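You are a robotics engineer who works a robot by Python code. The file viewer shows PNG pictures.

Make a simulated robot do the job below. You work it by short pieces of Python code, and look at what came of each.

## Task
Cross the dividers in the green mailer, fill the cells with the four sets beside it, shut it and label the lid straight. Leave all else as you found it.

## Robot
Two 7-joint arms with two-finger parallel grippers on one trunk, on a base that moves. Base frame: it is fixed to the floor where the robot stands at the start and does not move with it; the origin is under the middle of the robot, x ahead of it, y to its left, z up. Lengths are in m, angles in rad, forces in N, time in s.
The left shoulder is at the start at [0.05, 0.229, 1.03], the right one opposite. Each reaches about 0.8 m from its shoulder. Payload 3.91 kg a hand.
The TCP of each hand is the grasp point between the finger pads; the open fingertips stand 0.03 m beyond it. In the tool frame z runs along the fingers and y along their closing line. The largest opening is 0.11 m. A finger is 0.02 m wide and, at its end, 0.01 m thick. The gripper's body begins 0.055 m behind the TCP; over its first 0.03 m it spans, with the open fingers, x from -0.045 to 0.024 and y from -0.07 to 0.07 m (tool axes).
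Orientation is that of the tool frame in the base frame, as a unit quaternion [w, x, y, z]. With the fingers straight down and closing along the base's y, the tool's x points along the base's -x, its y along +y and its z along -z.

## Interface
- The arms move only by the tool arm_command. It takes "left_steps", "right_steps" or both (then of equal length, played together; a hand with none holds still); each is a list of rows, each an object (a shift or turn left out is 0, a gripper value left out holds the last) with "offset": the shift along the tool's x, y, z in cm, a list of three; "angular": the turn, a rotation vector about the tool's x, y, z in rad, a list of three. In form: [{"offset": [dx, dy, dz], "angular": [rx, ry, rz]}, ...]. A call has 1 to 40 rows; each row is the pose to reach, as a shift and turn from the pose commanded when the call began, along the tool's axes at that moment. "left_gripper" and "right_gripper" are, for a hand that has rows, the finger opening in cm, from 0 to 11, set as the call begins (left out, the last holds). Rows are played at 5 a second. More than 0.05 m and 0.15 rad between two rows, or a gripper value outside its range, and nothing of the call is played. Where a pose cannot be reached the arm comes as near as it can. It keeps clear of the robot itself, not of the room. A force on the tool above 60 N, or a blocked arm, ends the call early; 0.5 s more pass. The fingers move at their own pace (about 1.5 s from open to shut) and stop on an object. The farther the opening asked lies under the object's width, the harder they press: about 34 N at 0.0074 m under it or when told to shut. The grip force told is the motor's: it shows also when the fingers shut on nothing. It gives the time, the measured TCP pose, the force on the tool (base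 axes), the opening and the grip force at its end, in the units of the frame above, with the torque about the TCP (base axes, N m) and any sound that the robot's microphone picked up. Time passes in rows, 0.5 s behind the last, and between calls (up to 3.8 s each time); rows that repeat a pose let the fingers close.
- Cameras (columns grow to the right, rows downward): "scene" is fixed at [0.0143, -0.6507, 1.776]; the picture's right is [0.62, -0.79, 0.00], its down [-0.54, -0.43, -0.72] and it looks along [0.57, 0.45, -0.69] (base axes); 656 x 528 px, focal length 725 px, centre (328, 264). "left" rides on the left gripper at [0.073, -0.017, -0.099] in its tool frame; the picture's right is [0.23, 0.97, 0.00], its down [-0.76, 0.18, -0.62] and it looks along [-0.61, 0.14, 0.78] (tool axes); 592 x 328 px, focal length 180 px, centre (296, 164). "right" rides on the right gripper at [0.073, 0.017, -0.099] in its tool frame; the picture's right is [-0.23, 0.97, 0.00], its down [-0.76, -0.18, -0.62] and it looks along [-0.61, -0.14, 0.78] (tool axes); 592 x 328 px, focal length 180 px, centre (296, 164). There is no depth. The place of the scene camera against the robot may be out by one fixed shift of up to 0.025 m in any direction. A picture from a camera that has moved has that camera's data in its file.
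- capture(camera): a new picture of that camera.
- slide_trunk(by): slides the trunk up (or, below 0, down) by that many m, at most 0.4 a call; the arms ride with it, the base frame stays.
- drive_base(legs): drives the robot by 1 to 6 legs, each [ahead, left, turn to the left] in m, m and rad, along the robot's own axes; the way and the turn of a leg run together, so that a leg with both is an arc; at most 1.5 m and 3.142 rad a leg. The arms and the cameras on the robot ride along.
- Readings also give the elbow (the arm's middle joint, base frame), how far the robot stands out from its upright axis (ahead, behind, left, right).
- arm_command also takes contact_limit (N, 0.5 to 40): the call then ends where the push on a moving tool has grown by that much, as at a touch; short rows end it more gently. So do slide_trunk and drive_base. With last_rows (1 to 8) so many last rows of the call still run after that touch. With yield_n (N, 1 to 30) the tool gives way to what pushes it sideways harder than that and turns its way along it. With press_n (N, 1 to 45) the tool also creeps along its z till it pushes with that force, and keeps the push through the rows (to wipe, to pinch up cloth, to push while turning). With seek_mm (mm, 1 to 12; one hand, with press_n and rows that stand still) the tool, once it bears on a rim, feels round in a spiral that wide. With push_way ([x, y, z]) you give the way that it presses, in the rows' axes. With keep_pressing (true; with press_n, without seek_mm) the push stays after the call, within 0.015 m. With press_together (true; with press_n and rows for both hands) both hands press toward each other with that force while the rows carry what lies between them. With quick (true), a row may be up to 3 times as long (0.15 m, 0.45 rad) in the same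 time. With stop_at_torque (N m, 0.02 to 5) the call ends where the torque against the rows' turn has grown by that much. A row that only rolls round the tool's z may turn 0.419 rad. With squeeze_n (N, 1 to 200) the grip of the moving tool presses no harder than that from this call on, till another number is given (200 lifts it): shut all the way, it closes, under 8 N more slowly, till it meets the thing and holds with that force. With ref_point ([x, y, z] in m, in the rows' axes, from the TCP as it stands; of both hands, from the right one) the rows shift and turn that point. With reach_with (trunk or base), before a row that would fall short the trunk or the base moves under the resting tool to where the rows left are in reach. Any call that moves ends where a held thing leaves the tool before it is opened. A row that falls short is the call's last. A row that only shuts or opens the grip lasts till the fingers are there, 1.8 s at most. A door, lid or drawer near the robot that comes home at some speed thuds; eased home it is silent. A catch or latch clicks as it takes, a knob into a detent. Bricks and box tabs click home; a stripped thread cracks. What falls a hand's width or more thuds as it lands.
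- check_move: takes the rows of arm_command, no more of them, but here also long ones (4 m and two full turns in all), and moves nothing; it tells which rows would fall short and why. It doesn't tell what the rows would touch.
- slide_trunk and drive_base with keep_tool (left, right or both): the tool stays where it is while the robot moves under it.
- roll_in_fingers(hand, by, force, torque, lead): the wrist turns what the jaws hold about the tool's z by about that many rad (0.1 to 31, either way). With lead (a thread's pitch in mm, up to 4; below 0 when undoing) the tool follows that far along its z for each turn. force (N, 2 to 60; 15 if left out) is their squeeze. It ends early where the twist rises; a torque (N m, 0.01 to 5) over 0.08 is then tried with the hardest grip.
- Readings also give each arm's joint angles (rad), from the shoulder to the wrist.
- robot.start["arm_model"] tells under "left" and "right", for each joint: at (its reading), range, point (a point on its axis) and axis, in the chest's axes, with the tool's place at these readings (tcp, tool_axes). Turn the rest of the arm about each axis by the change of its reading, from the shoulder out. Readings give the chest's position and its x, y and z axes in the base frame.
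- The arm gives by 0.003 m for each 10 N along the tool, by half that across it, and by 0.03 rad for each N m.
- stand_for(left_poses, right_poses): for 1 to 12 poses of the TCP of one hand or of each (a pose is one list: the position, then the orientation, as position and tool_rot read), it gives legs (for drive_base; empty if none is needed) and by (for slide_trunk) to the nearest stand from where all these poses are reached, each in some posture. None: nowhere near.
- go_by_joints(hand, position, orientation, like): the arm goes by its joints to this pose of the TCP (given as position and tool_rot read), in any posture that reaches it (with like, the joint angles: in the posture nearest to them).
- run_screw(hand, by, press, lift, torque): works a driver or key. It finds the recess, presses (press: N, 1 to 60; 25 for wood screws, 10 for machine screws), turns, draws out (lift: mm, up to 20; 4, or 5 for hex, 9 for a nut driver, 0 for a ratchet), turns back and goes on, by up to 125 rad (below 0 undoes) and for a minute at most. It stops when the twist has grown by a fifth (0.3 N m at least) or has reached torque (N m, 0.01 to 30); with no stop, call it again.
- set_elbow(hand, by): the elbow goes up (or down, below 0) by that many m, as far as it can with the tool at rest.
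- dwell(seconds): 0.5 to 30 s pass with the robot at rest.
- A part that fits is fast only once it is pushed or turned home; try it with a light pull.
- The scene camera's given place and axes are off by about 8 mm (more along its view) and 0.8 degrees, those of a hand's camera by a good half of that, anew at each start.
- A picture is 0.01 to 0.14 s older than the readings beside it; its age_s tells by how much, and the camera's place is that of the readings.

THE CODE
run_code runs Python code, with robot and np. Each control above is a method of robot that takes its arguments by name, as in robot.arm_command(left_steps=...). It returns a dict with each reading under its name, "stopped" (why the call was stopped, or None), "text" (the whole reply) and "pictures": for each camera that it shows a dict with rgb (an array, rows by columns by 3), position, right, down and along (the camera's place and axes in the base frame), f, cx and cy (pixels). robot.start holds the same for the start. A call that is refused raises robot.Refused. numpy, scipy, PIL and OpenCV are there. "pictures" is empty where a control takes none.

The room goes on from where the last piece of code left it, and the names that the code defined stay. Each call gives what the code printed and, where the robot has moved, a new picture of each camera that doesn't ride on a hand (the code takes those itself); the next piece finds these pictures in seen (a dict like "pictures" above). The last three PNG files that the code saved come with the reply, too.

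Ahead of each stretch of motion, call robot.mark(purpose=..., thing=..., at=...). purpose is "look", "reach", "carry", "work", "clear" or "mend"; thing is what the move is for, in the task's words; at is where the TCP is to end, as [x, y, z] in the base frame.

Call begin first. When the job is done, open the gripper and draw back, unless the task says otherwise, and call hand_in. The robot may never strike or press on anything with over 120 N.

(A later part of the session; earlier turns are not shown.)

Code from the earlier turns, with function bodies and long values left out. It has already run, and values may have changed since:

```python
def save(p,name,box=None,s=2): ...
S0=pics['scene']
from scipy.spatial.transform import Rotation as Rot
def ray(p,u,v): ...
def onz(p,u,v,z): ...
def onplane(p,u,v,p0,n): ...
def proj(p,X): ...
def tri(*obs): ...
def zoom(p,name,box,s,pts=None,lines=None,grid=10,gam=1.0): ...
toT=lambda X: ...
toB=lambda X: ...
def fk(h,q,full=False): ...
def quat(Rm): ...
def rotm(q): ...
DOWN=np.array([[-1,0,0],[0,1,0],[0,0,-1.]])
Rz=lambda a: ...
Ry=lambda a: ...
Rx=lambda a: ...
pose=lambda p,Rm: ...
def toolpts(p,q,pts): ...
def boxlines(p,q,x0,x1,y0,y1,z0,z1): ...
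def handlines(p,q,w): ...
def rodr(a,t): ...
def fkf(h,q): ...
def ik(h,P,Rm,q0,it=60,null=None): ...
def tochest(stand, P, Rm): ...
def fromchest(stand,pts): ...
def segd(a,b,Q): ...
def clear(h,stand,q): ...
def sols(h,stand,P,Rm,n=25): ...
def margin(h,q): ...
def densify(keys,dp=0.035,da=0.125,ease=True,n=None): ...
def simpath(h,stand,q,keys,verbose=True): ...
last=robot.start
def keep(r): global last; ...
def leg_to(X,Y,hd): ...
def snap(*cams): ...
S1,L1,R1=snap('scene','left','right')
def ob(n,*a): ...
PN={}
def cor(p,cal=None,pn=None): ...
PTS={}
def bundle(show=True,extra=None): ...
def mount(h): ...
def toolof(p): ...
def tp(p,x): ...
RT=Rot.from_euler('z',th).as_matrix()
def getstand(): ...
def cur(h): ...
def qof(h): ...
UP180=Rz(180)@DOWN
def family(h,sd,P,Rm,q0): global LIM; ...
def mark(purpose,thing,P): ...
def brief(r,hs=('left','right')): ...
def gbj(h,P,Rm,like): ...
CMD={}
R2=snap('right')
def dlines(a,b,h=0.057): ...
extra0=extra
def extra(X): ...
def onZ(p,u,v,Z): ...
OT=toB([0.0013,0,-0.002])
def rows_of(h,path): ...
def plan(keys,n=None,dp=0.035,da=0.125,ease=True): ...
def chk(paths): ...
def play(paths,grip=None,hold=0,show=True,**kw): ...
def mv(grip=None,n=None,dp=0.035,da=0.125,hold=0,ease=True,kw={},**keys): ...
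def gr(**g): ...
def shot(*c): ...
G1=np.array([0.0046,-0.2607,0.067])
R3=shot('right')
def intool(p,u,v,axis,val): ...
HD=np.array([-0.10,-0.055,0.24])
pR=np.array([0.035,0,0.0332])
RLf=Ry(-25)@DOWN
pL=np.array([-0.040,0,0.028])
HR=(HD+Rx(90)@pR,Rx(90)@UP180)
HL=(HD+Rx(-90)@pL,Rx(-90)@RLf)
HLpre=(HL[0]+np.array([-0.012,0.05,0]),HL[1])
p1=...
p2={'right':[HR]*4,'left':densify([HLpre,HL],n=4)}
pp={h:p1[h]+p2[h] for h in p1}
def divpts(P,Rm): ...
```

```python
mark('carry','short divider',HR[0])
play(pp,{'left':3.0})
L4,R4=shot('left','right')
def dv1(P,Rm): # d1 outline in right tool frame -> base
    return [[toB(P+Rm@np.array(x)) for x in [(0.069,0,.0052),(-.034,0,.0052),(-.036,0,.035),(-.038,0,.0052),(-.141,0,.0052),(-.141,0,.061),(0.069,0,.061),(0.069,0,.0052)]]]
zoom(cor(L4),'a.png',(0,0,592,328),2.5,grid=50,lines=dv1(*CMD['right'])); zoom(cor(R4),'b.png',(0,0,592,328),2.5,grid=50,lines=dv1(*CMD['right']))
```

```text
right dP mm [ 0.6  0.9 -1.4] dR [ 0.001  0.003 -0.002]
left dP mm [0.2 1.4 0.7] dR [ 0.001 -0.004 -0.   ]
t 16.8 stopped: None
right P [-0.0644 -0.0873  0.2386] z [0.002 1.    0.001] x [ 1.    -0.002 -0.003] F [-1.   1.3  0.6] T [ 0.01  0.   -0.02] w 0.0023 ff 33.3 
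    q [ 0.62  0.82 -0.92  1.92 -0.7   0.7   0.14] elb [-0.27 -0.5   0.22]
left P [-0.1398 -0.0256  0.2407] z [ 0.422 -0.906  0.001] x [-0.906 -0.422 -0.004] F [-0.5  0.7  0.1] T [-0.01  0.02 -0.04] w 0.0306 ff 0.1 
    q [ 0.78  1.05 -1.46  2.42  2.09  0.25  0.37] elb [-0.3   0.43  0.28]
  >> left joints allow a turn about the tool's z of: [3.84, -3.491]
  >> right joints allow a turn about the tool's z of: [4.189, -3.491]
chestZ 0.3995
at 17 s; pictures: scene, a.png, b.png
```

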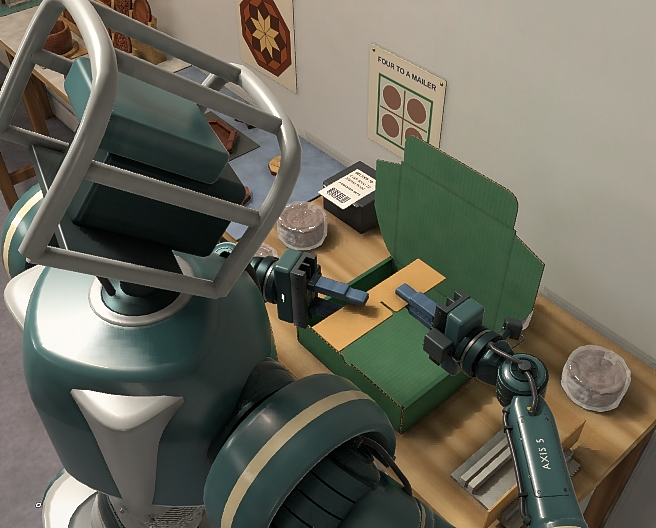

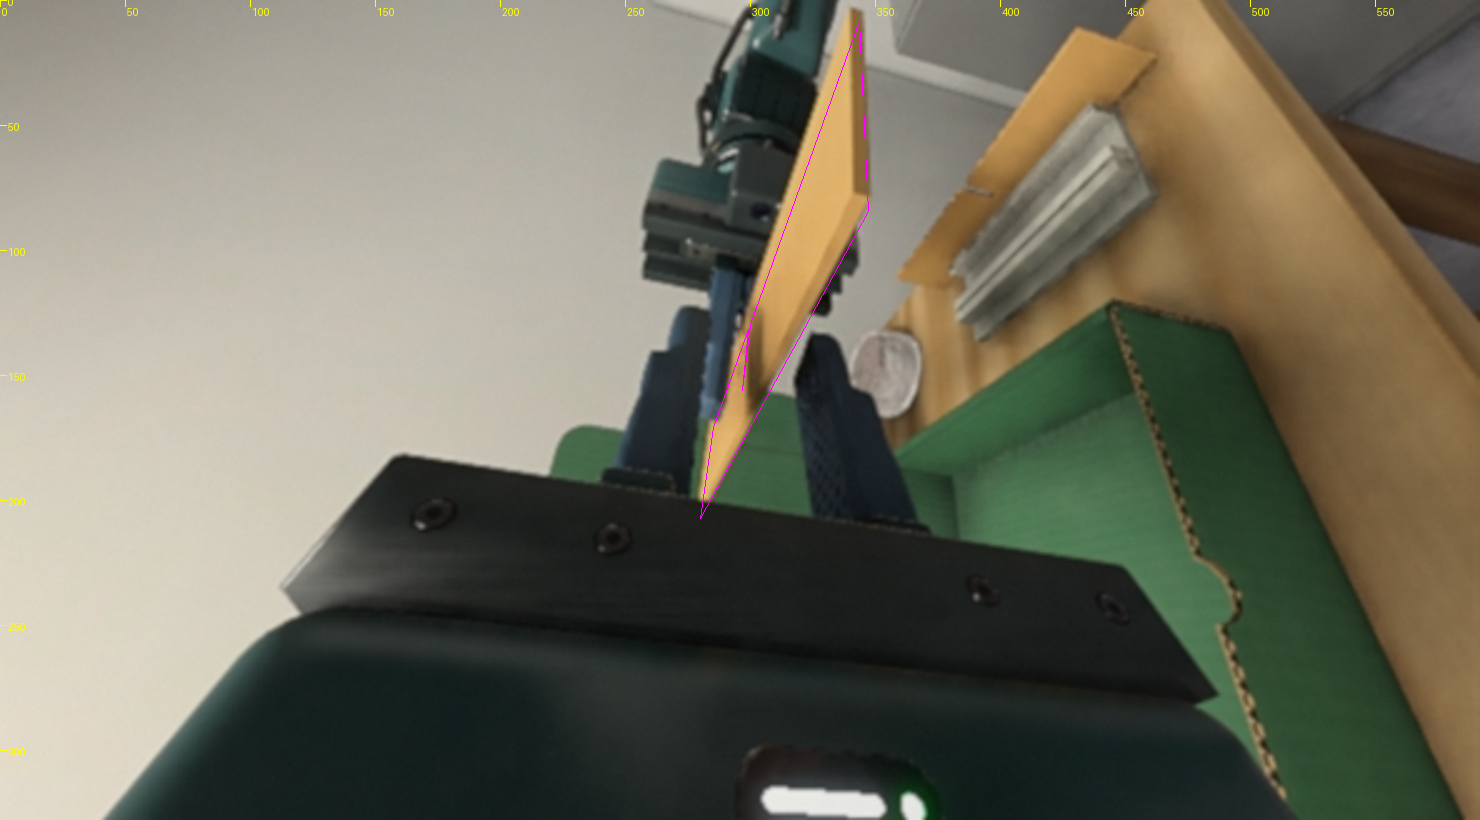

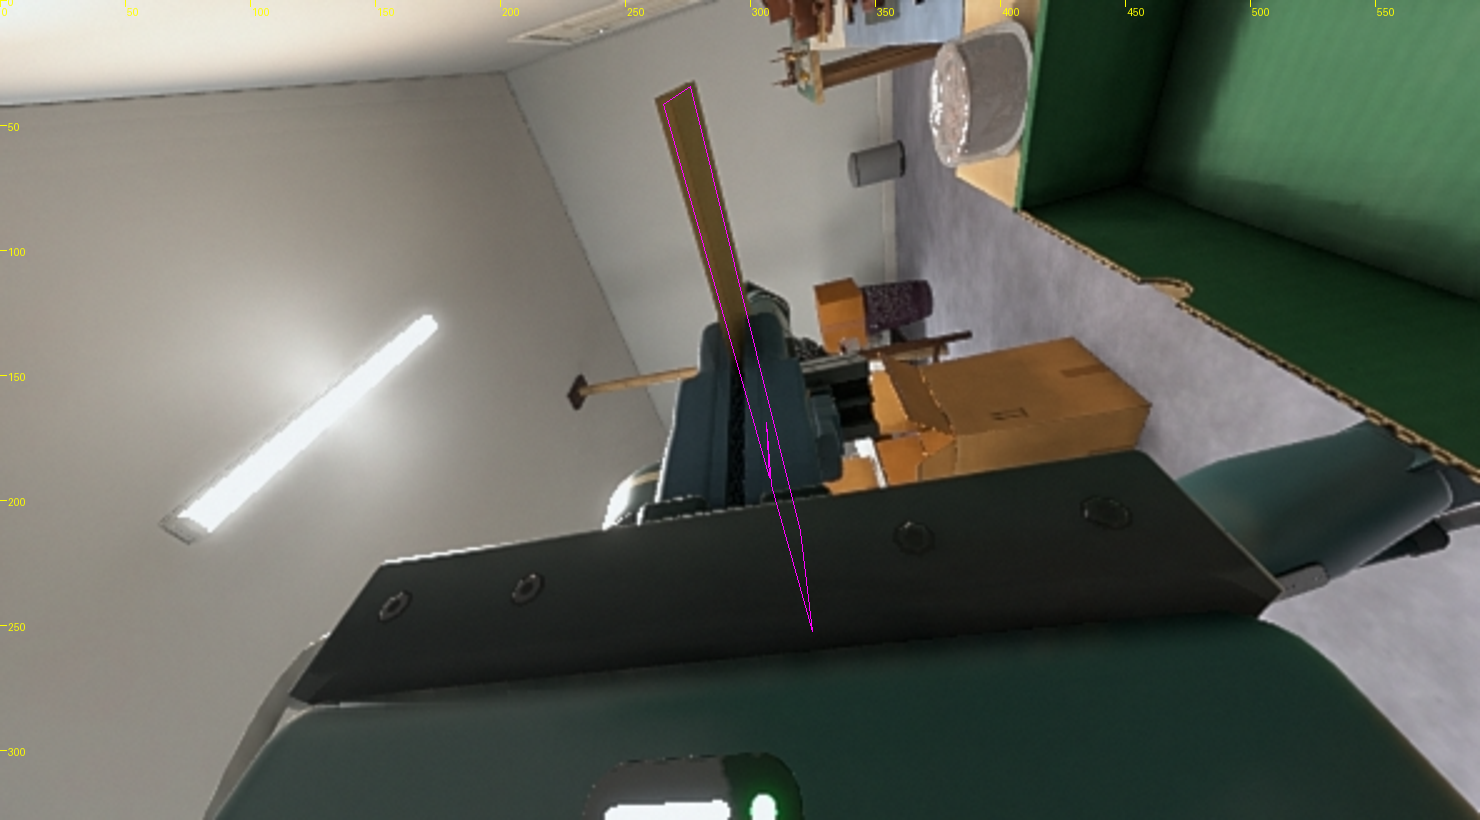

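```python
mark('reach','short divider',HL[0])
gr(left=0)
L5,R5,S5=shot('left','right','scene')
zoom(cor(L5),'a.png',(250,0,400,220),6,grid=10,lines=dv1(*CMD['right'])); zoom(cor(S5),'b.png',(290,240,470,370),8,grid=10,lines=dv1(*CMD['right']))
zoom(cor(L5),'c.png',(330,0,500,180),7,grid=10,pts=list(PTS.values()))
```

```text
left dP mm [0.2 1.4 0.4] dR [ 0.002 -0.001 -0.   ]
t 17.6 stopped: None
left P [-0.1398 -0.0256  0.2404] z [ 0.422 -0.906 -0.001] x [-0.906 -0.422 -0.002] F [-0.4  0.4 -0.3] T [0.05 0.06 0.03] w 0.0021 ff 34.2 
    q [ 0.78  1.05 -1.46  2.42  2.09  0.25  0.37] elb [-0.3   0.43  0.28]
  >> left_mean force: [-0.1, -0.15, -0.01]
  >> right_mean force: [-0.07, 0.04, 0.27]
  >> left joints allow a turn about the tool's z of: [3.84, -3.491]
chestZ 0.3995
at 18 s; pictures: scene, a.png, b.png, c.png
```

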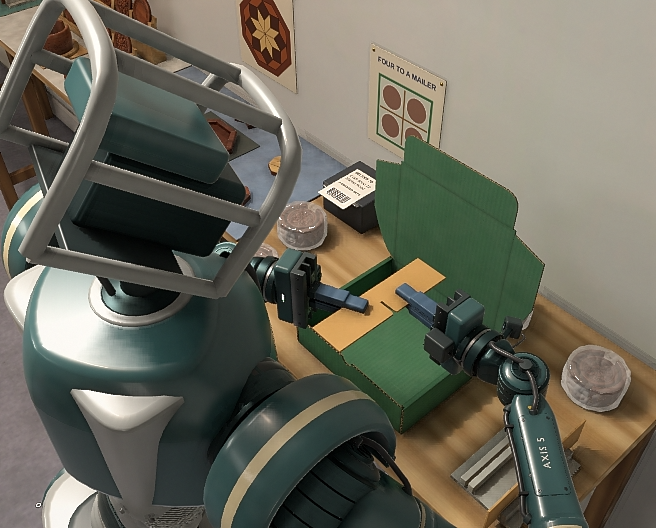

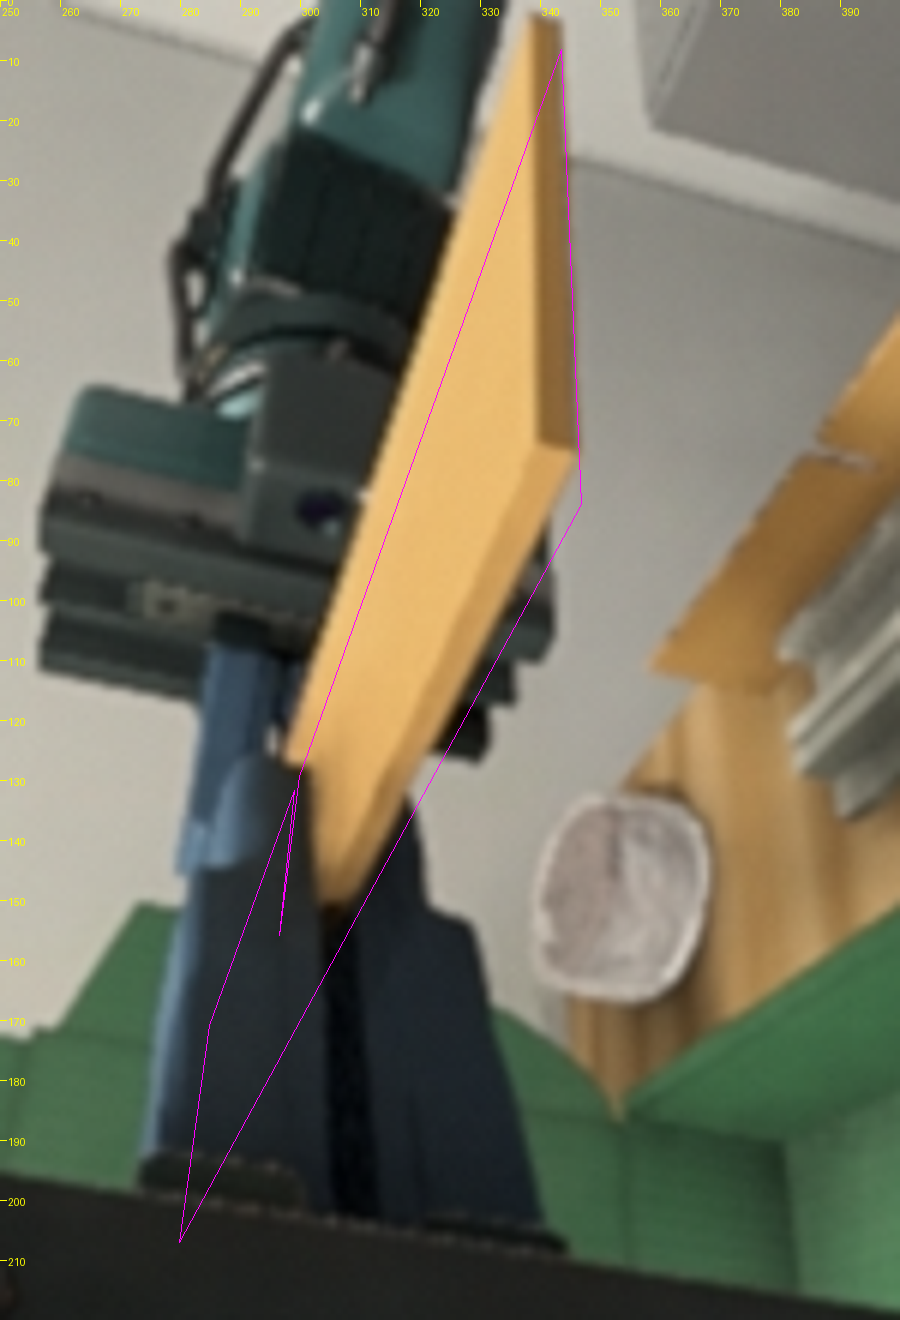

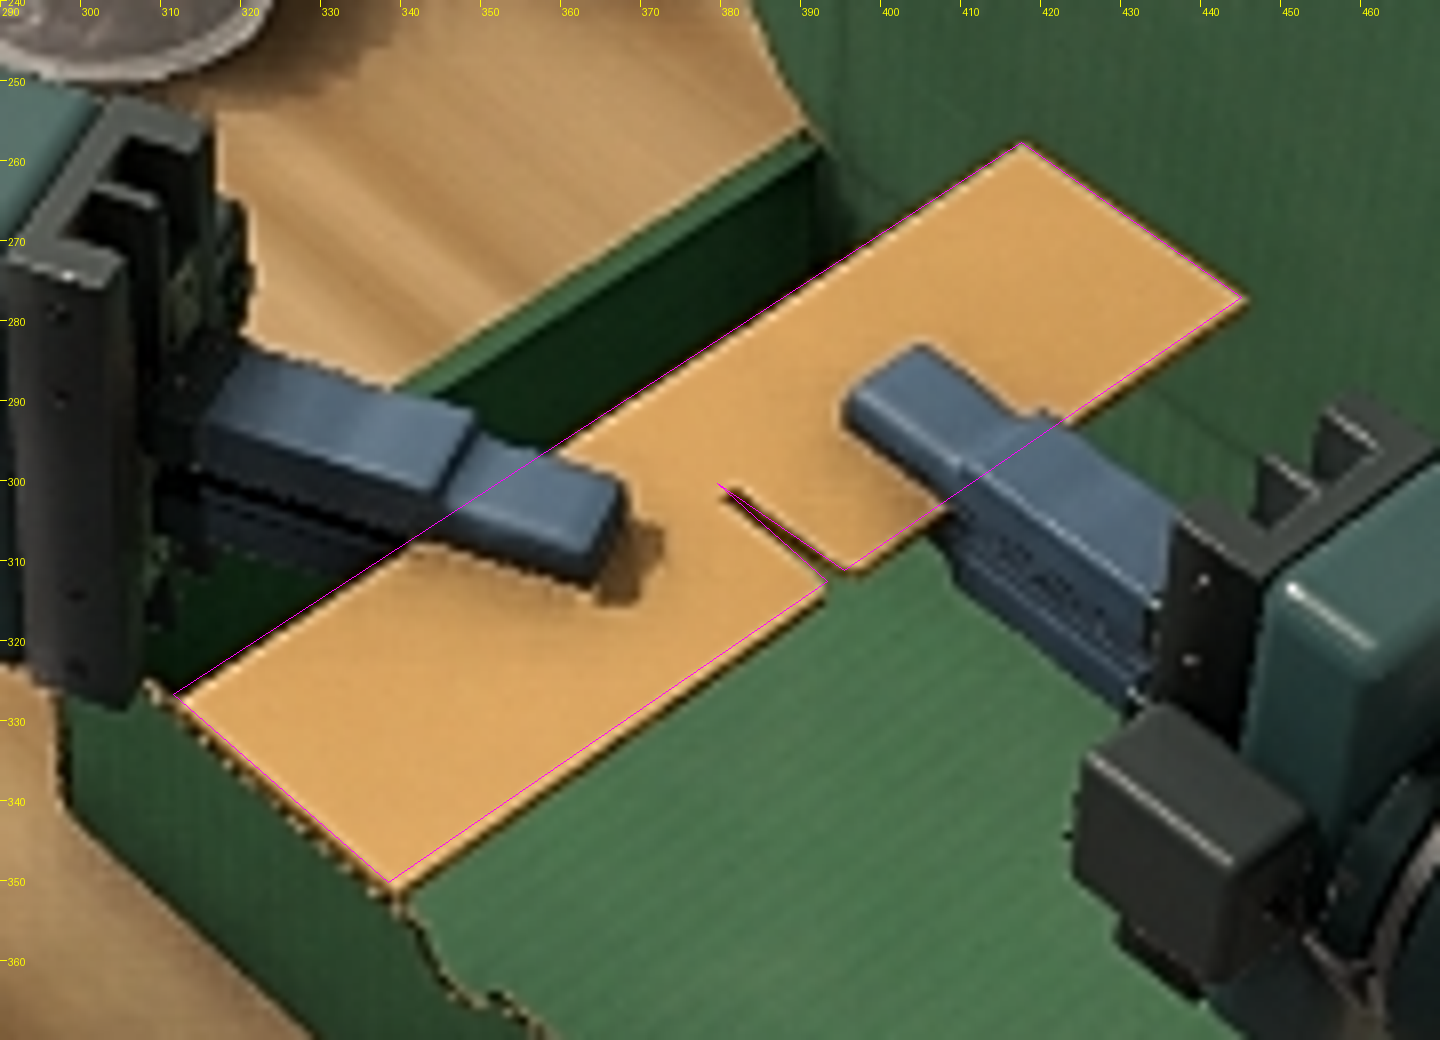

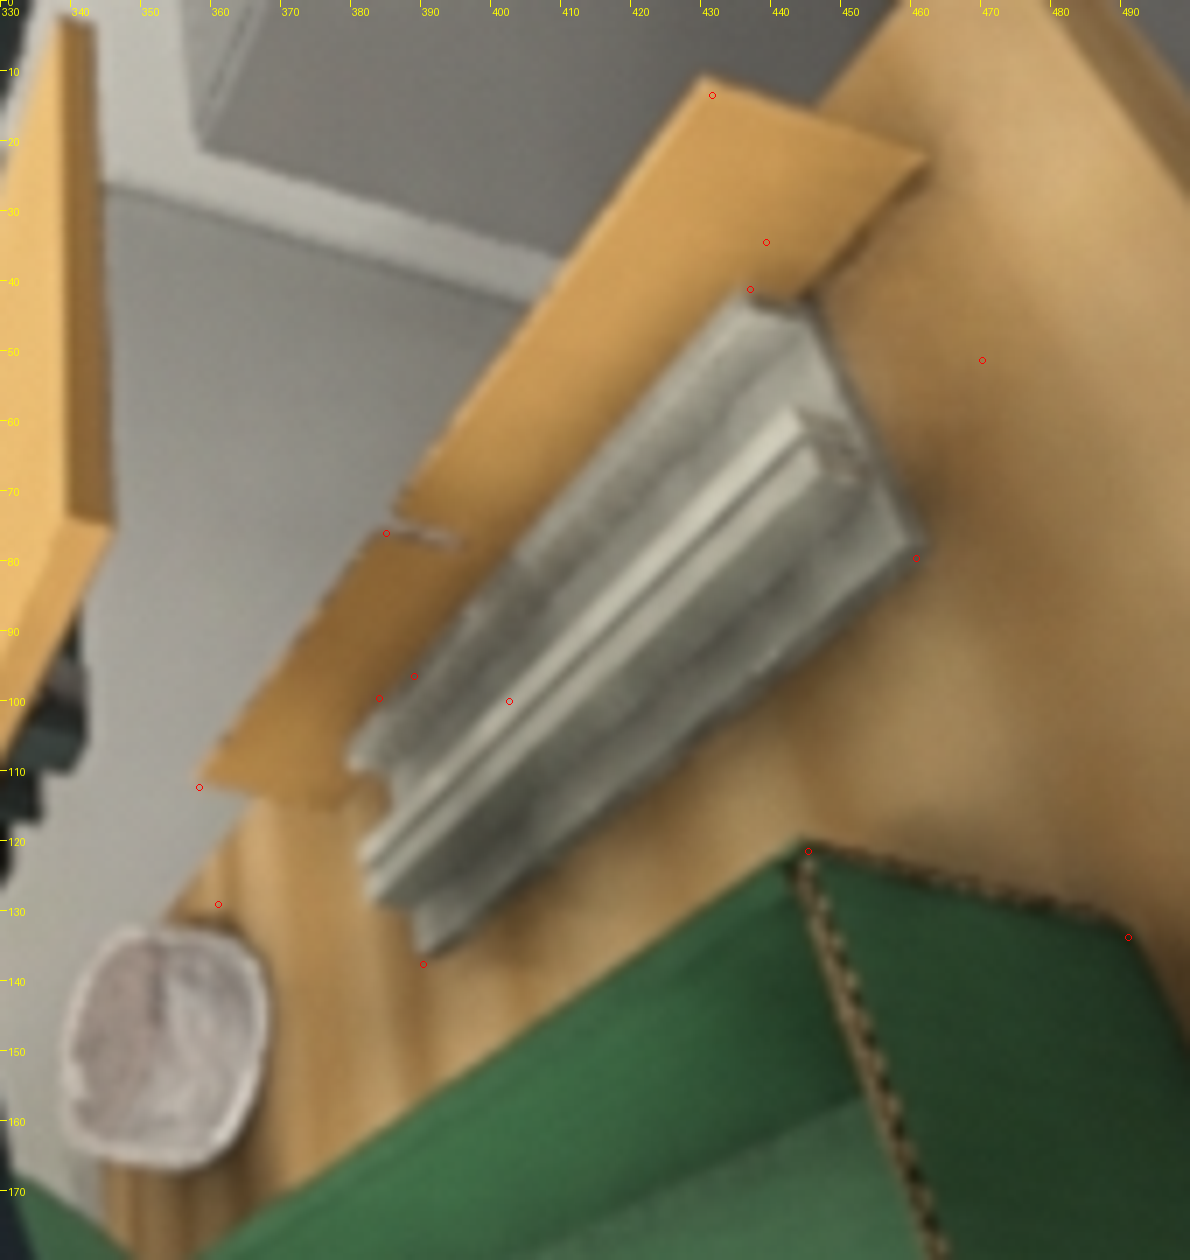

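```python
for p in (L4,L5,R4,R5):
    P,Rm=toolof(p); print(p['cam'],(toT(P)-CMD[p['cam']][0])*1000,Rot.from_matrix(RT.T@Rm@CMD[p['cam']][1].T).as_rotvec())
ob('d2nt',(L5,430.3,10.7));ob('d2ft',(L5,358,110.7));ob('d2st',(L5,384.8,74.3));ob('rackN',(L5,460.5,77));ob('rackF',(L5,390.8,136));ob('bFRt',(L5,444.8,119.7));ob('bFRb',(L5,491.5,132.3))
ob('rackF',(R3,250.5,80));ob('d2st',(R3,385.3,180))
ob('hN1',(L5,342.5,74.5),(S5,311.8,327.8)); ob('hN2',(L5,340.7,3),(S5,339,351.3))
ob('hF1',(R5,277,33),(S5,417.8,258.5)); ob('hF2',(R5,265,38.3),(S5,445.5,277.7))
extra1=extra
def extra(X):
    a,b,c,d=[toT(X[n]) for n in('hN1','hN2','hF1','hF2')]
    return np.r_[extra1(X),np.array([a[2]-.24,b[2]-.24,c[2]-.24,d[2]-.24,c[0]-a[0]-.21,d[0]-b[0]-.21,a[1]-b[1]-.056,c[1]-d[1]-.056,a[0]-b[0],a[1]-c[1]])/0.0008]
for n,X in dict(hN1=[-.206,-.027,.24],hN2=[-.206,-.083,.24],hF1=[.004,-.027,.24],hF2=[.004,-.083,.24]).items(): PTS[n]=toB(X)
bundle(extra=extra)
print(PN)
```

```text
left [-1.1198  0.1468  1.7011] [ 0.0031 -0.0081 -0.0017]
left [-1.0644  0.2594  1.4286] [ 0.0033 -0.0068 -0.0018]
right [ 1.2159  0.2277 -0.2037] [ 0.0017  0.0017 -0.0019]
right [ 1.5217  0.6699 -2.0788] [0.0003 0.0012 0.0028]
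  res bFLb 5 [-1.7 -0.1]
  known 5 [ 0.  -0.8]
  known 5 [0.2 0.1]
  known 5 [ 0.7 -0.8]
  known 5 [ 0.1 -0.7]
  known 4 [-0.7 -0.7]
  known 4 [-0.7 -0. ]
  known 4 [ 0.  -1.4]
  known 4 [-0.4 -1. ]
cost 32.81696389609631 293
scene [ 0.0077 -0.0028  0.0136  0.0053 -0.0041  0.0105] sd [0.0037 0.0034 0.0022 0.0029 0.003  0.0019]
left [-0.0031 -0.0016  0.0014 -0.0028 -0.0087 -0.001 ] sd [0.0006 0.0006 0.0007 0.0023 0.0018 0.0019]
right [-0.0011 -0.001   0.0037 -0.0001 -0.0043 -0.0017] sd [0.0005 0.0007 0.0007 0.0024 0.0019 0.002 ]
tFL [-0.1638  0.4164  0.0004] [0.0016 0.0018 0.0012]
bFLt [-0.1133  0.1289  0.0676] [0.001  0.0012 0.001 ]
bFRt [-0.1142 -0.1294  0.0681] [0.0006 0.0007 0.0009]
bFLb [-0.1133  0.1292  0.0019] [0.0014 0.0016 0.0017]
bFRb [-0.1126 -0.1285  0.0001] [0.0007 0.0007 0.001 ]
bBLt [0.1146 0.129  0.0676] [0.0018 0.0014 0.0014]
bBRt [ 0.1134 -0.1298  0.0674] [0.0008 0.0009 0.0012]
d1nt [-0.1353 -0.2604  0.063 ] [0.001  0.0009 0.0014]
d1ft [ 0.0742 -0.2607  0.063 ] [0.0007 0.0006 0.001 ]
d1nb [-0.1349 -0.2609  0.0063] [0.0009 0.0008 0.0013]
d1st [-0.0309 -0.2607  0.0629] [0.0007 0.0007 0.001 ]
d1sb [-0.0305 -0.2609  0.0331] [0.0009 0.0009 0.0014]
d2ft [ 0.0806 -0.3207  0.0631] [0.001  0.0009 0.0012]
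d2st [-0.0308 -0.32    0.0632] [0.0007 0.0006 0.0009]
d2nt [-0.143  -0.3202  0.0636] [0.0008 0.0008 0.0011]
nL [0.1203 0.1252 0.2755] [0.0132 0.0071 0.0108]
labFR [0.1356 0.285  0.0721] [0.0048 0.0046 0.0043]
dispFL [0.1671 0.3812 0.0004] [0.0027 0.0024 0.0015]
dispFR [0.1707 0.2656 0.0004] [0.0025 0.002  0.0015]
rackN [-0.1107 -0.2304  0.0054] [0.0007 0.0008 0.0011]
rackF [ 0.0489 -0.231   0.0065] [0.0006 0.0006 0.0012]
tFR [-0.1642 -0.3793 -0.0001] [0.0013 0.0011 0.0014]
rackF2 [ 0.0486 -0.3507  0.0063] [0.0008 0.0008 0.0016]
rackN2 [-0.1108 -0.3502  0.0064] [0.0013 0.001  0.002 ]
hN1 [-0.206  -0.0293  0.2406] [0.0007 0.0011 0.0005]
hN2 [-0.2054 -0.0851  0.2402] [0.0006 0.0012 0.0005]
hF1 [ 0.0042 -0.0286  0.2391] [0.0007 0.0011 0.0007]
hF2 [ 0.005  -0.0843  0.2392] [0.0007 0.0011 0.0006]
{1: array([ 0.0001,  0.    ,  0.0001,  0.0003,  0.0005, -0.0006]), 2: array([-0.    ,  0.    ,  0.    , -0.0001, -0.0002,  0.0004]), 4: array([-0.0001,  0.0001, -0.0001, -0.0003, -0.0004, -0.0001]), 5: array([ 0.    , -0.0001,  0.0001,  0.0001, -0.0003, -0.0004]), 6: array([ 0.0001,  0.0006,  0.    , -0.0006,  0.    ,  0.0003]), 7: array([ 0.0003, -0.0003, -0.0001,  0.0003,  0.0003,  0.    ]), 10: array([ 0.0006,  0.0011,  0.0003, -0.0011,  0.0001,  0.0009]), 11: array([-0.0013,  0.0006,  0.0003, -0.0004, -0.0005, -0.0004])}
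at 18 s; pictures: none, as the robot has not moved
```

```python
pL=np.array([-0.040,0,0.030])
T27=Ry(-27)@UP180; G2=np.array([-0.1276,-0.3202,0.0630])
LH=(np.array([-0.03,0.06,0.20])+pL,RLf)
p0={'right':[CMD['right']]*3+densify([CMD['right'],(CMD['right'][0]+[0,-0.045,0],CMD['right'][1])],n=2,ease=False),'left':[CMD['left']]*5}
sv=dict(CMD); CMD['right']=p0['right'][-1]
p1=plan(dict(right=[(np.array([-0.10,-0.25,0.20]),Rx(40)@Ry(-12)@UP180),(G2+[0.003,0,0.06],T27),(G2,T27)],left=[LH]))
CMD.update(sv)
pp={h:p0[h]+p1[h] for h in p1}
r=chk(pp)
```

```text
check 22 rows: left hand would fall short: row 12, 13, 14, 15, 16, 17, 18, 19, 20, 21, 22 (row 12: joint 3, 4, 5 at its end (1 is at the shoulder); short by 0.004 m and 0.052 rad; another posture of the arm reaches the last pose; with reach_with the robot looks for a place from which the rows are in reach)
at 18 s; pictures: scene
```

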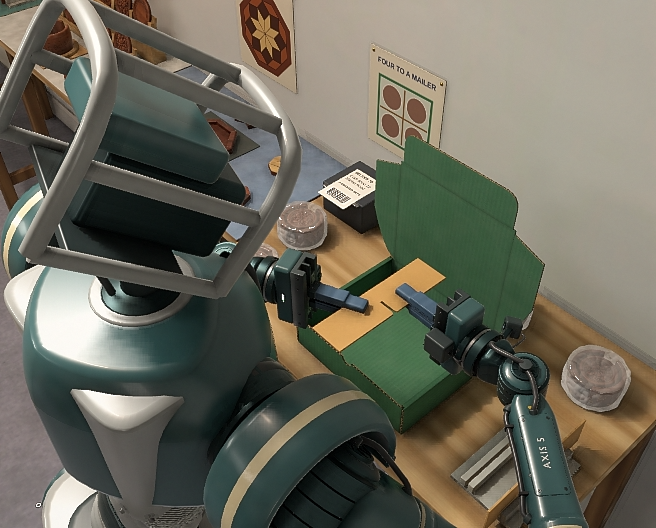

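```python
def jpath(h,target,like,k=8):
    sd=getstand(); q0=qof(h); q0,_=ik(h,*tochest(sd,*CMD[h]),q0); q1,e=ik(h,*tochest(sd,*target),like); print('target q',q1.round(2),e)
    ks=[]
    for t in np.linspace(0,1,k+1)[1:-1]:
        p,Rc,_,_=fkf(h,q0*(1-t)+q1*t); ks.append((fromchest(sd,p),Rz(sd[2])@Rc))
    return ks+[target]
kl=jpath('left',LH,[1.1,0.7,-1.4,2.0,1.2,-1.3,1.4])
for P,Rm in kl:
    c=P+Rm@RLf.T@(-pL); print(P.round(3),Rm[:,2].round(2),'ends',(c+Rm@RLf.T@[.105,0,-.028]).round(3),(c+Rm@RLf.T@[-.105,0,-.028]).round(3))
CMD['right']=p0['right'][-1]
p1=plan(dict(right=[(np.array([-0.10,-0.25,0.20]),Rx(40)@Ry(-12)@UP180),(G2+[0.003,0,0.06],T27),(G2,T27)],left=kl))
CMD.update(sv)
pp={h:p0[h]+p1[h] for h in p1}
r=chk(pp)
```

```text
target q [ 1.42  0.7  -1.41  2.3   1.09 -1.69  1.53] 1.506381409635197e-05
[-0.168 -0.051  0.247] [ 0.19 -0.98 -0.05] ends [-0.041 -0.142  0.247] [-0.245 -0.092  0.242]
[-0.191 -0.062  0.24 ] [ 0.   -0.98 -0.17] ends [-0.084 -0.176  0.229] [-0.274 -0.085  0.228]
[-0.202 -0.061  0.223] [-0.12 -0.92 -0.36] ends [-0.111 -0.185  0.194] [-0.286 -0.07   0.205]
[-0.197 -0.049  0.204] [-0.15 -0.81 -0.57] ends [-0.113 -0.169  0.151] [-0.281 -0.047  0.18 ]
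[-0.177 -0.029  0.189] [-0.09 -0.64 -0.76] ends [-0.086 -0.132  0.115] [-0.259 -0.021  0.16 ]
[-0.145 -0.002  0.186] [ 0.05 -0.44 -0.89] ends [-0.037 -0.077  0.102] [-0.224  0.006  0.15 ]
[-0.107  0.028  0.199] [ 0.23 -0.23 -0.95] ends [ 0.022 -0.012  0.12 ] [-0.181  0.034  0.153]
[-0.07  0.06  0.23] [ 0.42  0.   -0.91] ends [0.075 0.06  0.172] [-0.135  0.06   0.172]
check 24 rows: every row is in reach
at 18 s; pictures: scene
```

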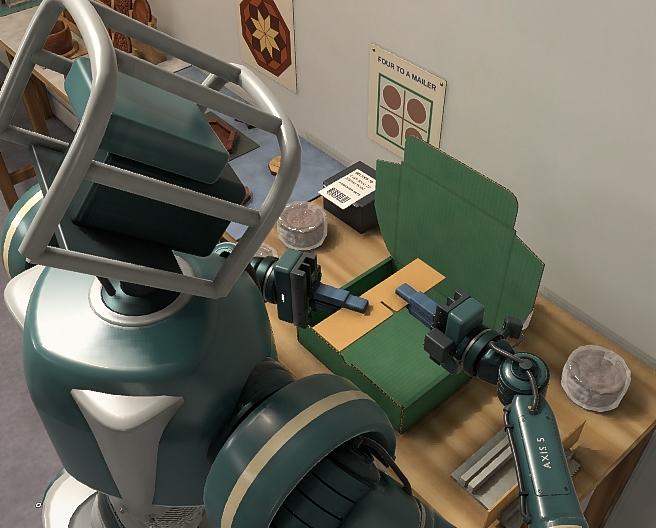

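```python
kl=[(np.array([-0.125,-0.005,0.245]),Rx(-80)@Ry(-6)@DOWN),(np.array([-0.095,0.035,0.24]),Rx(-45)@Ry(-10)@DOWN),LH]
CMD['right']=p0['right'][-1]
p1=plan(dict(right=[(np.array([-0.10,-0.25,0.20]),Rx(40)@Ry(-12)@UP180),(G2+[0.003,0,0.06],T27),(G2+[0.001,0,0.02],T27),(G2,T27)],left=kl))
CMD.update(sv)
pp={h:p0[h]+p1[h] for h in p1}
r=chk(pp)
for (PR,RR),(P,Rm) in zip(pp['right'],pp['left']):
    c=P+Rm@RLf.T@(-pL); print('Rtip',(PR+RR[:,2]*.03).round(3),'ends',(c+Rm@RLf.T@[.105,0,-.028]).round(3),(c+Rm@RLf.T@[-.105,0,-.028]).round(3))
```

```text
check 22 rows: every row is in reach
Rtip [-0.065 -0.058  0.24 ] ends [ 0.005 -0.085  0.24 ] [-0.205 -0.085  0.24 ]
Rtip [-0.065 -0.058  0.24 ] ends [ 0.005 -0.085  0.24 ] [-0.205 -0.085  0.24 ]
Rtip [-0.065 -0.058  0.24 ] ends [ 0.005 -0.085  0.24 ] [-0.205 -0.085  0.24 ]
Rtip [-0.065 -0.081  0.24 ] ends [ 0.005 -0.085  0.24 ] [-0.205 -0.085  0.24 ]
Rtip [-0.065 -0.103  0.24 ] ends [ 0.005 -0.085  0.24 ] [-0.205 -0.085  0.24 ]
Rtip [-0.067 -0.112  0.237] ends [ 0.004 -0.089  0.239] [-0.206 -0.078  0.24 ]
Rtip [-0.071 -0.13   0.231] ends [ 0.001 -0.096  0.236] [-0.206 -0.064  0.24 ]
Rtip [-0.075 -0.147  0.224] ends [-0.003 -0.102  0.232] [-0.206 -0.049  0.24 ]
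Rtip [-0.079 -0.164  0.216] ends [-0.005 -0.103  0.224] [-0.204 -0.036  0.238]
Rtip [-0.083 -0.181  0.207] ends [ 0.002 -0.09   0.213] [-0.198 -0.028  0.233]
Rtip [-0.086 -0.198  0.197] ends [ 0.009 -0.076  0.203] [-0.191 -0.019  0.228]
Rtip [-0.09  -0.214  0.188] ends [ 0.017 -0.061  0.192] [-0.185 -0.01   0.223]
Rtip [-0.094 -0.23   0.178] ends [ 0.024 -0.046  0.183] [-0.178 -0.001  0.217]
Rtip [-0.097 -0.247  0.169] ends [ 0.03  -0.032  0.174] [-0.173  0.007  0.212]
Rtip [-0.1   -0.264  0.158] ends [ 0.037 -0.018  0.17 ] [-0.167  0.014  0.206]
Rtip [-0.103 -0.282  0.147] ends [ 0.045 -0.004  0.168] [-0.161  0.022  0.199]
Rtip [-0.106 -0.298  0.134] ends [0.052 0.01  0.167] [-0.156  0.029  0.193]
Rtip [-0.109 -0.311  0.12 ] ends [0.058 0.024 0.166] [-0.15   0.037  0.187]
Rtip [-0.111 -0.319  0.103] ends [0.064 0.036 0.167] [-0.145  0.045  0.182]
Rtip [-0.112 -0.32   0.076] ends [0.07  0.048 0.169] [-0.14   0.052  0.177]
Rtip [-0.113 -0.32   0.048] ends [0.073 0.057 0.171] [-0.137  0.058  0.173]
Rtip [-0.114 -0.32   0.036] ends [0.075 0.06  0.172] [-0.135  0.06   0.172]
at 18 s; pictures: scene
```

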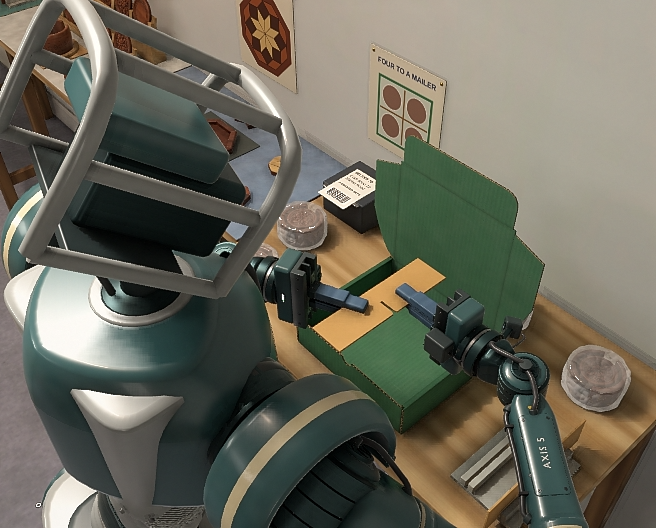

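```python
mark('reach','long divider',G2)
play(pp,{'right':2.8})
L6,R6=shot('left','right')
zoom(cor(R6),'a.png',(0,0,592,328),2.5,grid=50,pts=list(PTS.values())[:26]); zoom(cor(L6),'b.png',(0,0,592,328),2.5,grid=50,pts=list(PTS.values())[:26])
```

```text
right dP mm [-0.3 -0.1 -0.5] dR [ 0.004 -0.001 -0.004]
left dP mm [-1.5  0.4  0.8] dR [ 0.001 -0.003  0.   ]
t 23.6 stopped: None
right P [-0.1279 -0.3203  0.0625] z [ 0.455  0.001 -0.89 ] x [ 0.89  -0.005  0.455] F [-0.4  1.  -1.1] T [ 0.02  0.01 -0.01] w 0.0282 ff 0.0 
    q [ 0.62  1.29 -1.31  2.4  -2.7   1.16  1.32] elb [-0.34 -0.58  0.32]
left P [-0.0715  0.0604  0.2308] z [ 0.425  0.001 -0.905] x [-0.905  0.    -0.425] F [0.2 0.4 0.4] T [-0.01  0.05 -0.03] w 0.0019 ff 34.1 
    q [ 1.55  0.7  -1.54  2.3   1.13 -1.6   1.57] elb [-0.17  0.36  0.39]
  >> left joints allow a turn about the tool's z of: [4.712, -1.571]
  >> right joints allow a turn about the tool's z of: [1.745, -4.538]
chestZ 0.3977
at 24 s; pictures: scene, a.png, b.png
```

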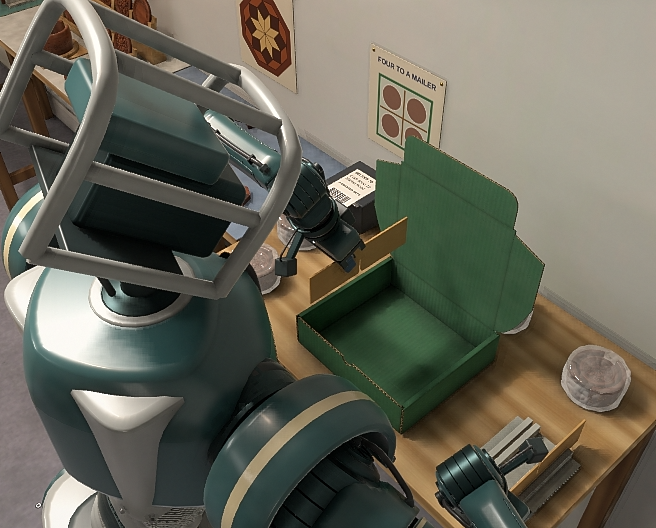

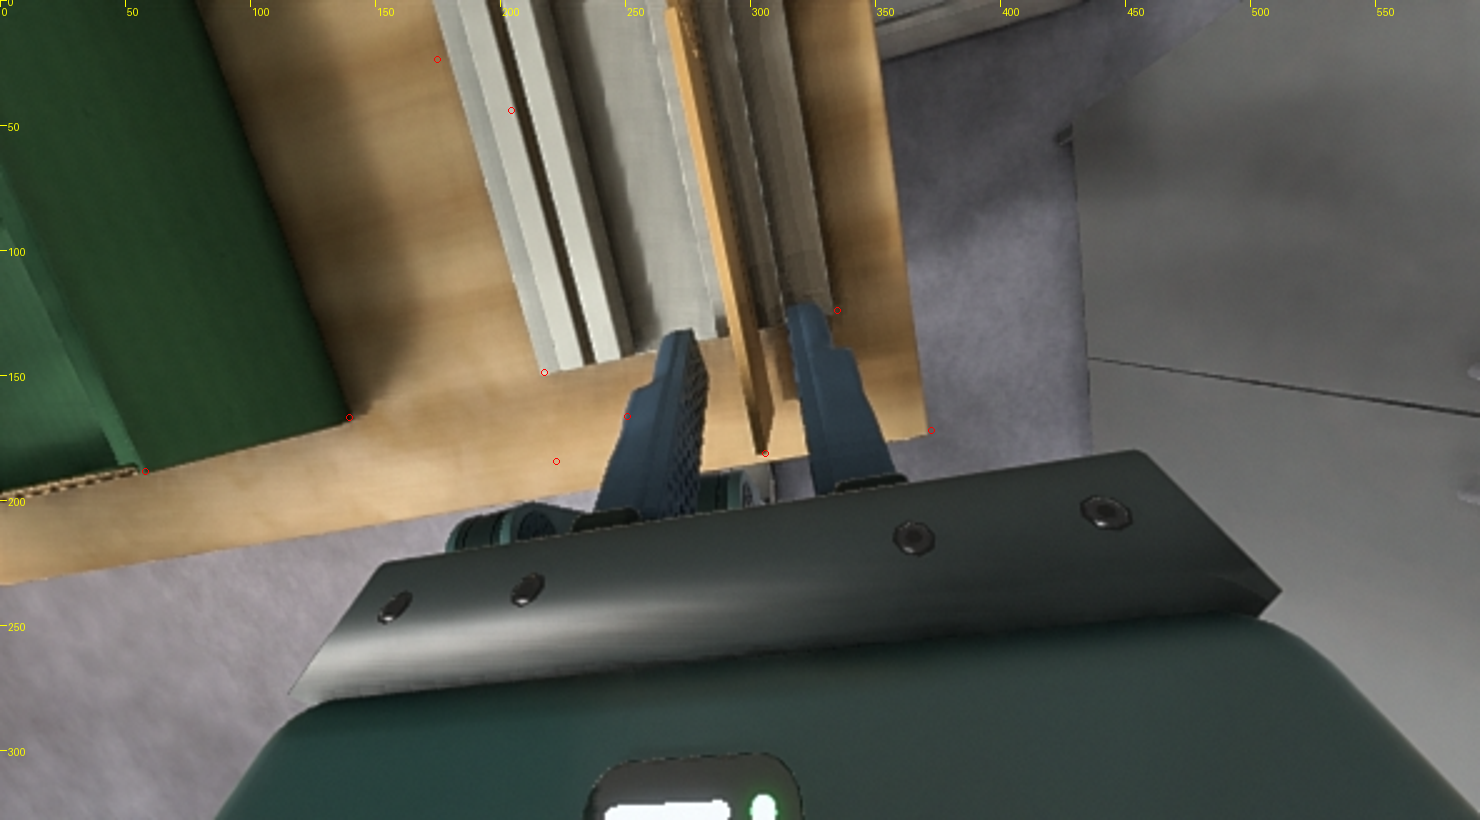

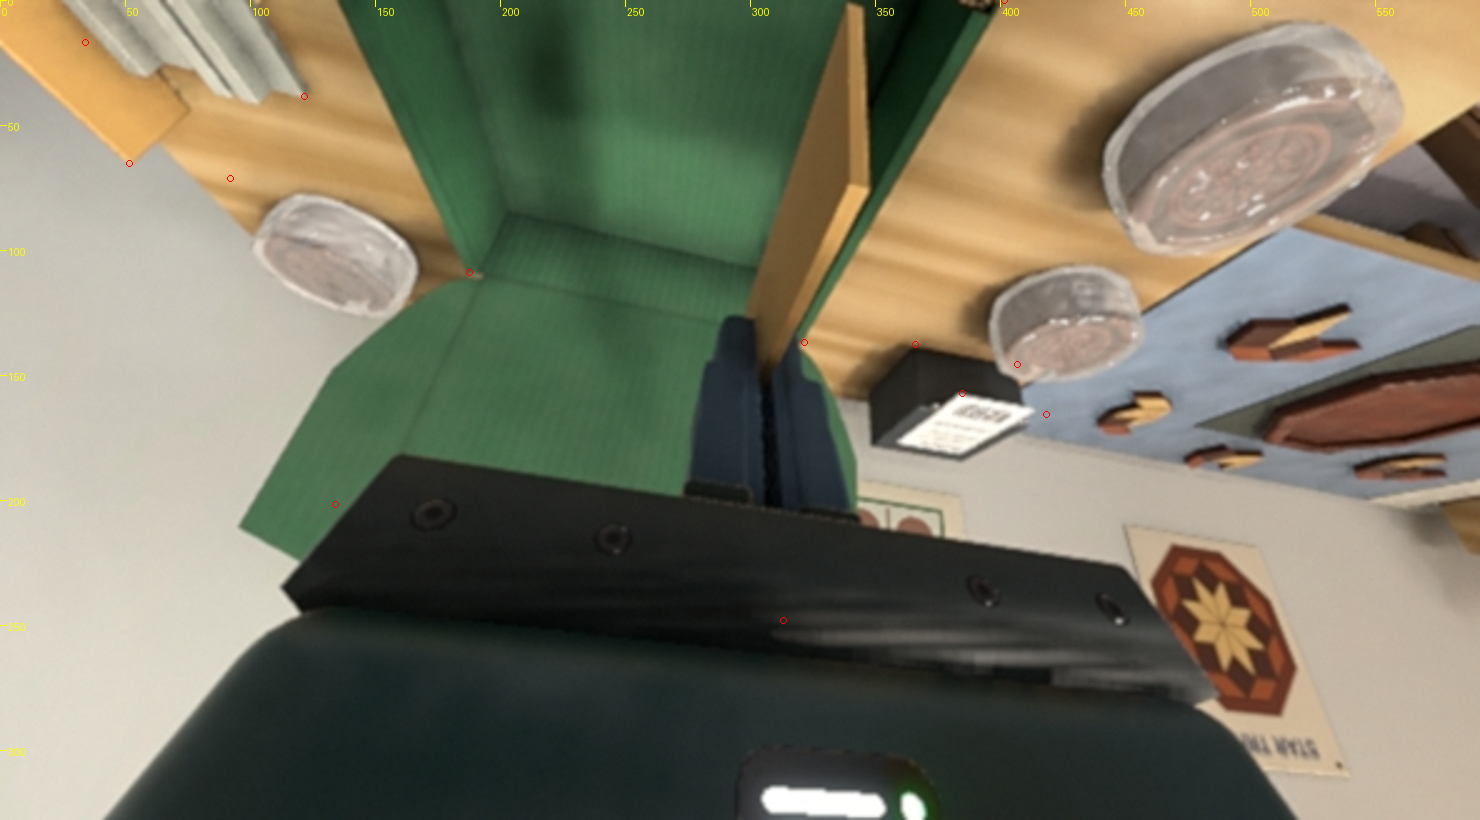

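```python
gr(right=0)
R7=shot('right')
zoom(cor(R7),'a.png',(240,0,340,200),6,pts=[PTS['d2st'],PTS['d2nt']])
p2r=G2-np.array([-0.0309,-0.3202,0.0347])   # TCP relative to the divider's middle
def d2pose(c,yaw): return (np.array(c)+Rz(yaw)@p2r,Rz(yaw)@T27)
XC=0.002
pp=plan(dict(right=[d2pose([-0.029,-0.3202,0.065],0),d2pose([-0.015,-0.30,0.112],4),d2pose([-0.005,-0.15,0.118],48),d2pose([XC,-0.008,0.113],88),d2pose([XC,0,0.10],90)]))
chk(pp)
for P,Rm in pp['right']:
    Rd=Rm@T27.T; c=P-Rd@p2r; print((c+Rd@[.112,0,-.028]).round(3),(c+Rd@[-.112,0,-.028]).round(3))
```

```text
right dP mm [-0.3 -0.6 -0.5] dR [ 0.002 -0.001 -0.005]
t 24.4 stopped: None
right P [-0.1279 -0.3208  0.0625] z [ 0.455 -0.001 -0.89 ] x [ 0.89  -0.005  0.455] F [ 0.1 -1.6  0.3] T [-0.07 -0.   -0.01] w 0.0019 ff 34.5 
    q [ 0.62  1.29 -1.31  2.4  -2.7   1.17  1.32] elb [-0.34 -0.58  0.32]
  >> left_mean force: [-0.08, -0.07, -0.23]
  >> right_mean force: [0.12, -0.09, 0.09]
  >> right joints allow a turn about the tool's z of: [1.745, -4.538]
chestZ 0.3977
check 16 rows: every row is in reach
[ 0.082 -0.32   0.024] [-0.142 -0.32   0.024]
[ 0.088 -0.31   0.062] [-0.136 -0.317  0.062]
[ 0.098 -0.287  0.084] [-0.125 -0.306  0.084]
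[ 0.101 -0.25   0.086] [-0.118 -0.297  0.086]
[ 0.1   -0.213  0.088] [-0.111 -0.287  0.088]
[ 0.096 -0.176  0.089] [-0.104 -0.275  0.089]
[ 0.09  -0.139  0.09 ] [-0.097 -0.262  0.09 ]
[ 0.081 -0.103  0.09 ] [-0.09  -0.249  0.09 ]
[ 0.071 -0.069  0.09 ] [-0.08  -0.234  0.09 ]
[ 0.061 -0.034  0.09 ] [-0.069 -0.217  0.09 ]
[ 0.051 -0.     0.09 ] [-0.055 -0.198  0.09 ]
[0.041 0.033 0.089] [-0.039 -0.176  0.089]
[0.03  0.063 0.088] [-0.024 -0.155  0.088]
[0.017 0.089 0.086] [-0.01  -0.134  0.086]
[0.005 0.106 0.084] [-0.001 -0.118  0.084]
[0.002 0.112 0.072] [ 0.002 -0.112  0.072]
at 24 s; pictures: scene, a.png
```

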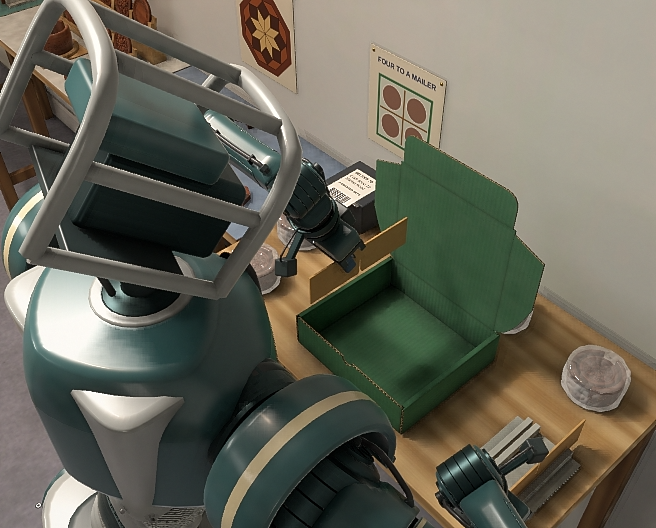

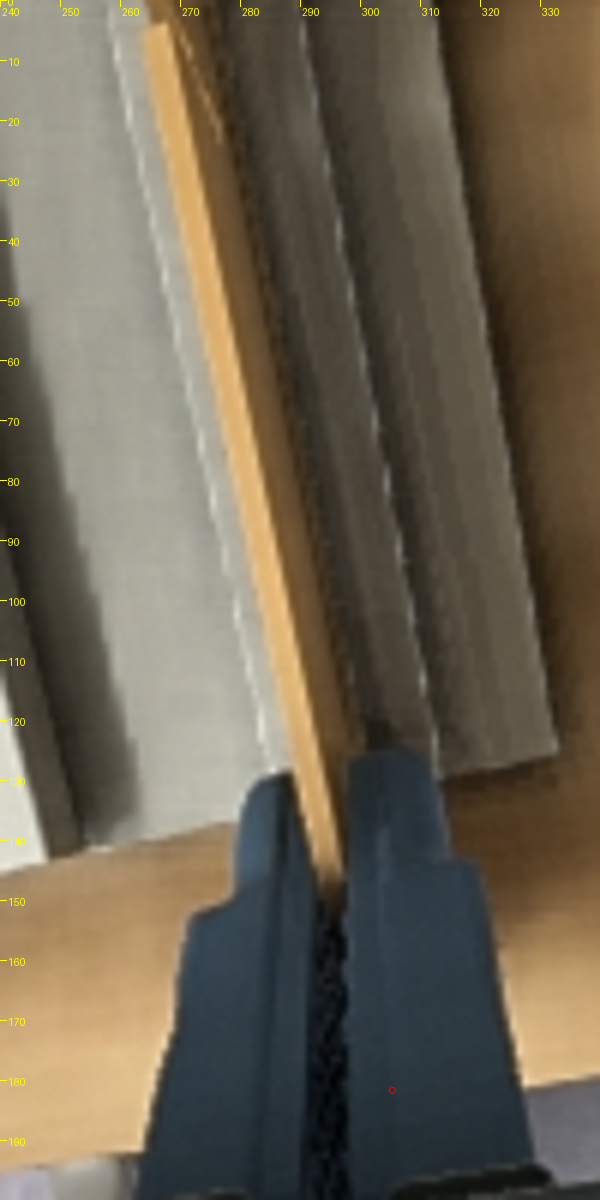

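```python
print('slot near mouth corner',onZ(R7,265.8,4.3,0.0627))
pp=plan(dict(right=[d2pose([-0.029,-0.3202,0.065],0),d2pose([-0.020,-0.30,0.112],5),d2pose([-0.012,-0.15,0.118],50),d2pose([XC,-0.004,0.113],89),d2pose([XC,0,0.085],90),d2pose([XC,0,0.036],90)]))
r=chk(pp)
if 'every row' in r['text']:
    mark('carry','long divider',d2pose([XC,0,0.031],90)[0])
    play(pp)
    mv(right=[d2pose([XC,0,0.029],90)],n=4,ease=False,kw=dict(contact_limit=2.0))
    L8,R8,S8=shot('left','right','scene')
    def dout(c,yaw,L,flip=False):
        s=-1 if flip else 1
        return [[toB(np.array(c)+Rz(yaw)@np.array([x,0,s*z])) for x,z in [(-L/2,.028),(-.0035,.028),(-.0018,.024),(-.0018,-.001),(.0018,-.001),(.0018,.024),(.0035,.028),(L/2,.028),(L/2,-.028),(-L/2,-.028),(-L/2,.028)]]]
    c2=CMD['right'][0]-Rz(90)@p2r; print(c2)
    zoom(cor(L8),'a.png',(150,0,400,160),6,lines=dout(c2,90,.224)); zoom(cor(S8),'b.png',(280,210,520,440),6,lines=dout(c2,90,.224)+dout(CMD['left'][0]-pL,0,.21,True))
    zoom(cor(R8),'c.png',(0,0,592,328),2.5,grid=50,lines=dout(c2,90,.224))
```

```text
slot near mouth corner [-0.0359 -0.3186  0.0627]
check 18 rows: every row is in reach
right dP mm [ 1.5 -0.8 -0.7] dR [ 0.001  0.001 -0.001]
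t 28.4 stopped: None
right P [ 0.0035 -0.0975  0.0636] z [-0.     0.455 -0.891] x [0.002 0.891 0.455] F [ 0.5  0.4 -1.1] T [ 0.02  0.02 -0.04] w 0.0025 ff 34.0 
    q [ 1.01  0.54 -1.32  1.58 -1.77  1.13 -0.64] elb [-0.17 -0.43  0.26]
  >> right joints allow a turn about the tool's z of: [3.665, -2.269]
chestZ 0.3989
right dP mm [ 1.4 -0.1  0.1] dR [ 0.     0.001 -0.003]
t 29.5 stopped: None
right P [ 0.0034 -0.0968  0.0574] z [ 0.     0.454 -0.891] x [0.003 0.891 0.454] F [ 0.   0.8 -0.7] T [0.05 0.02 0.  ] w 0.0025 ff 34.4 
    q [ 1.    0.53 -1.32  1.57 -1.78  1.12 -0.64] elb [-0.18 -0.43  0.25]
  >> right joints allow a turn about the tool's z of: [4.189, -2.269]
chestZ 0.3989
[0.002 0.    0.029]
at 30 s; pictures: scene, a.png, b.png, c.png
```

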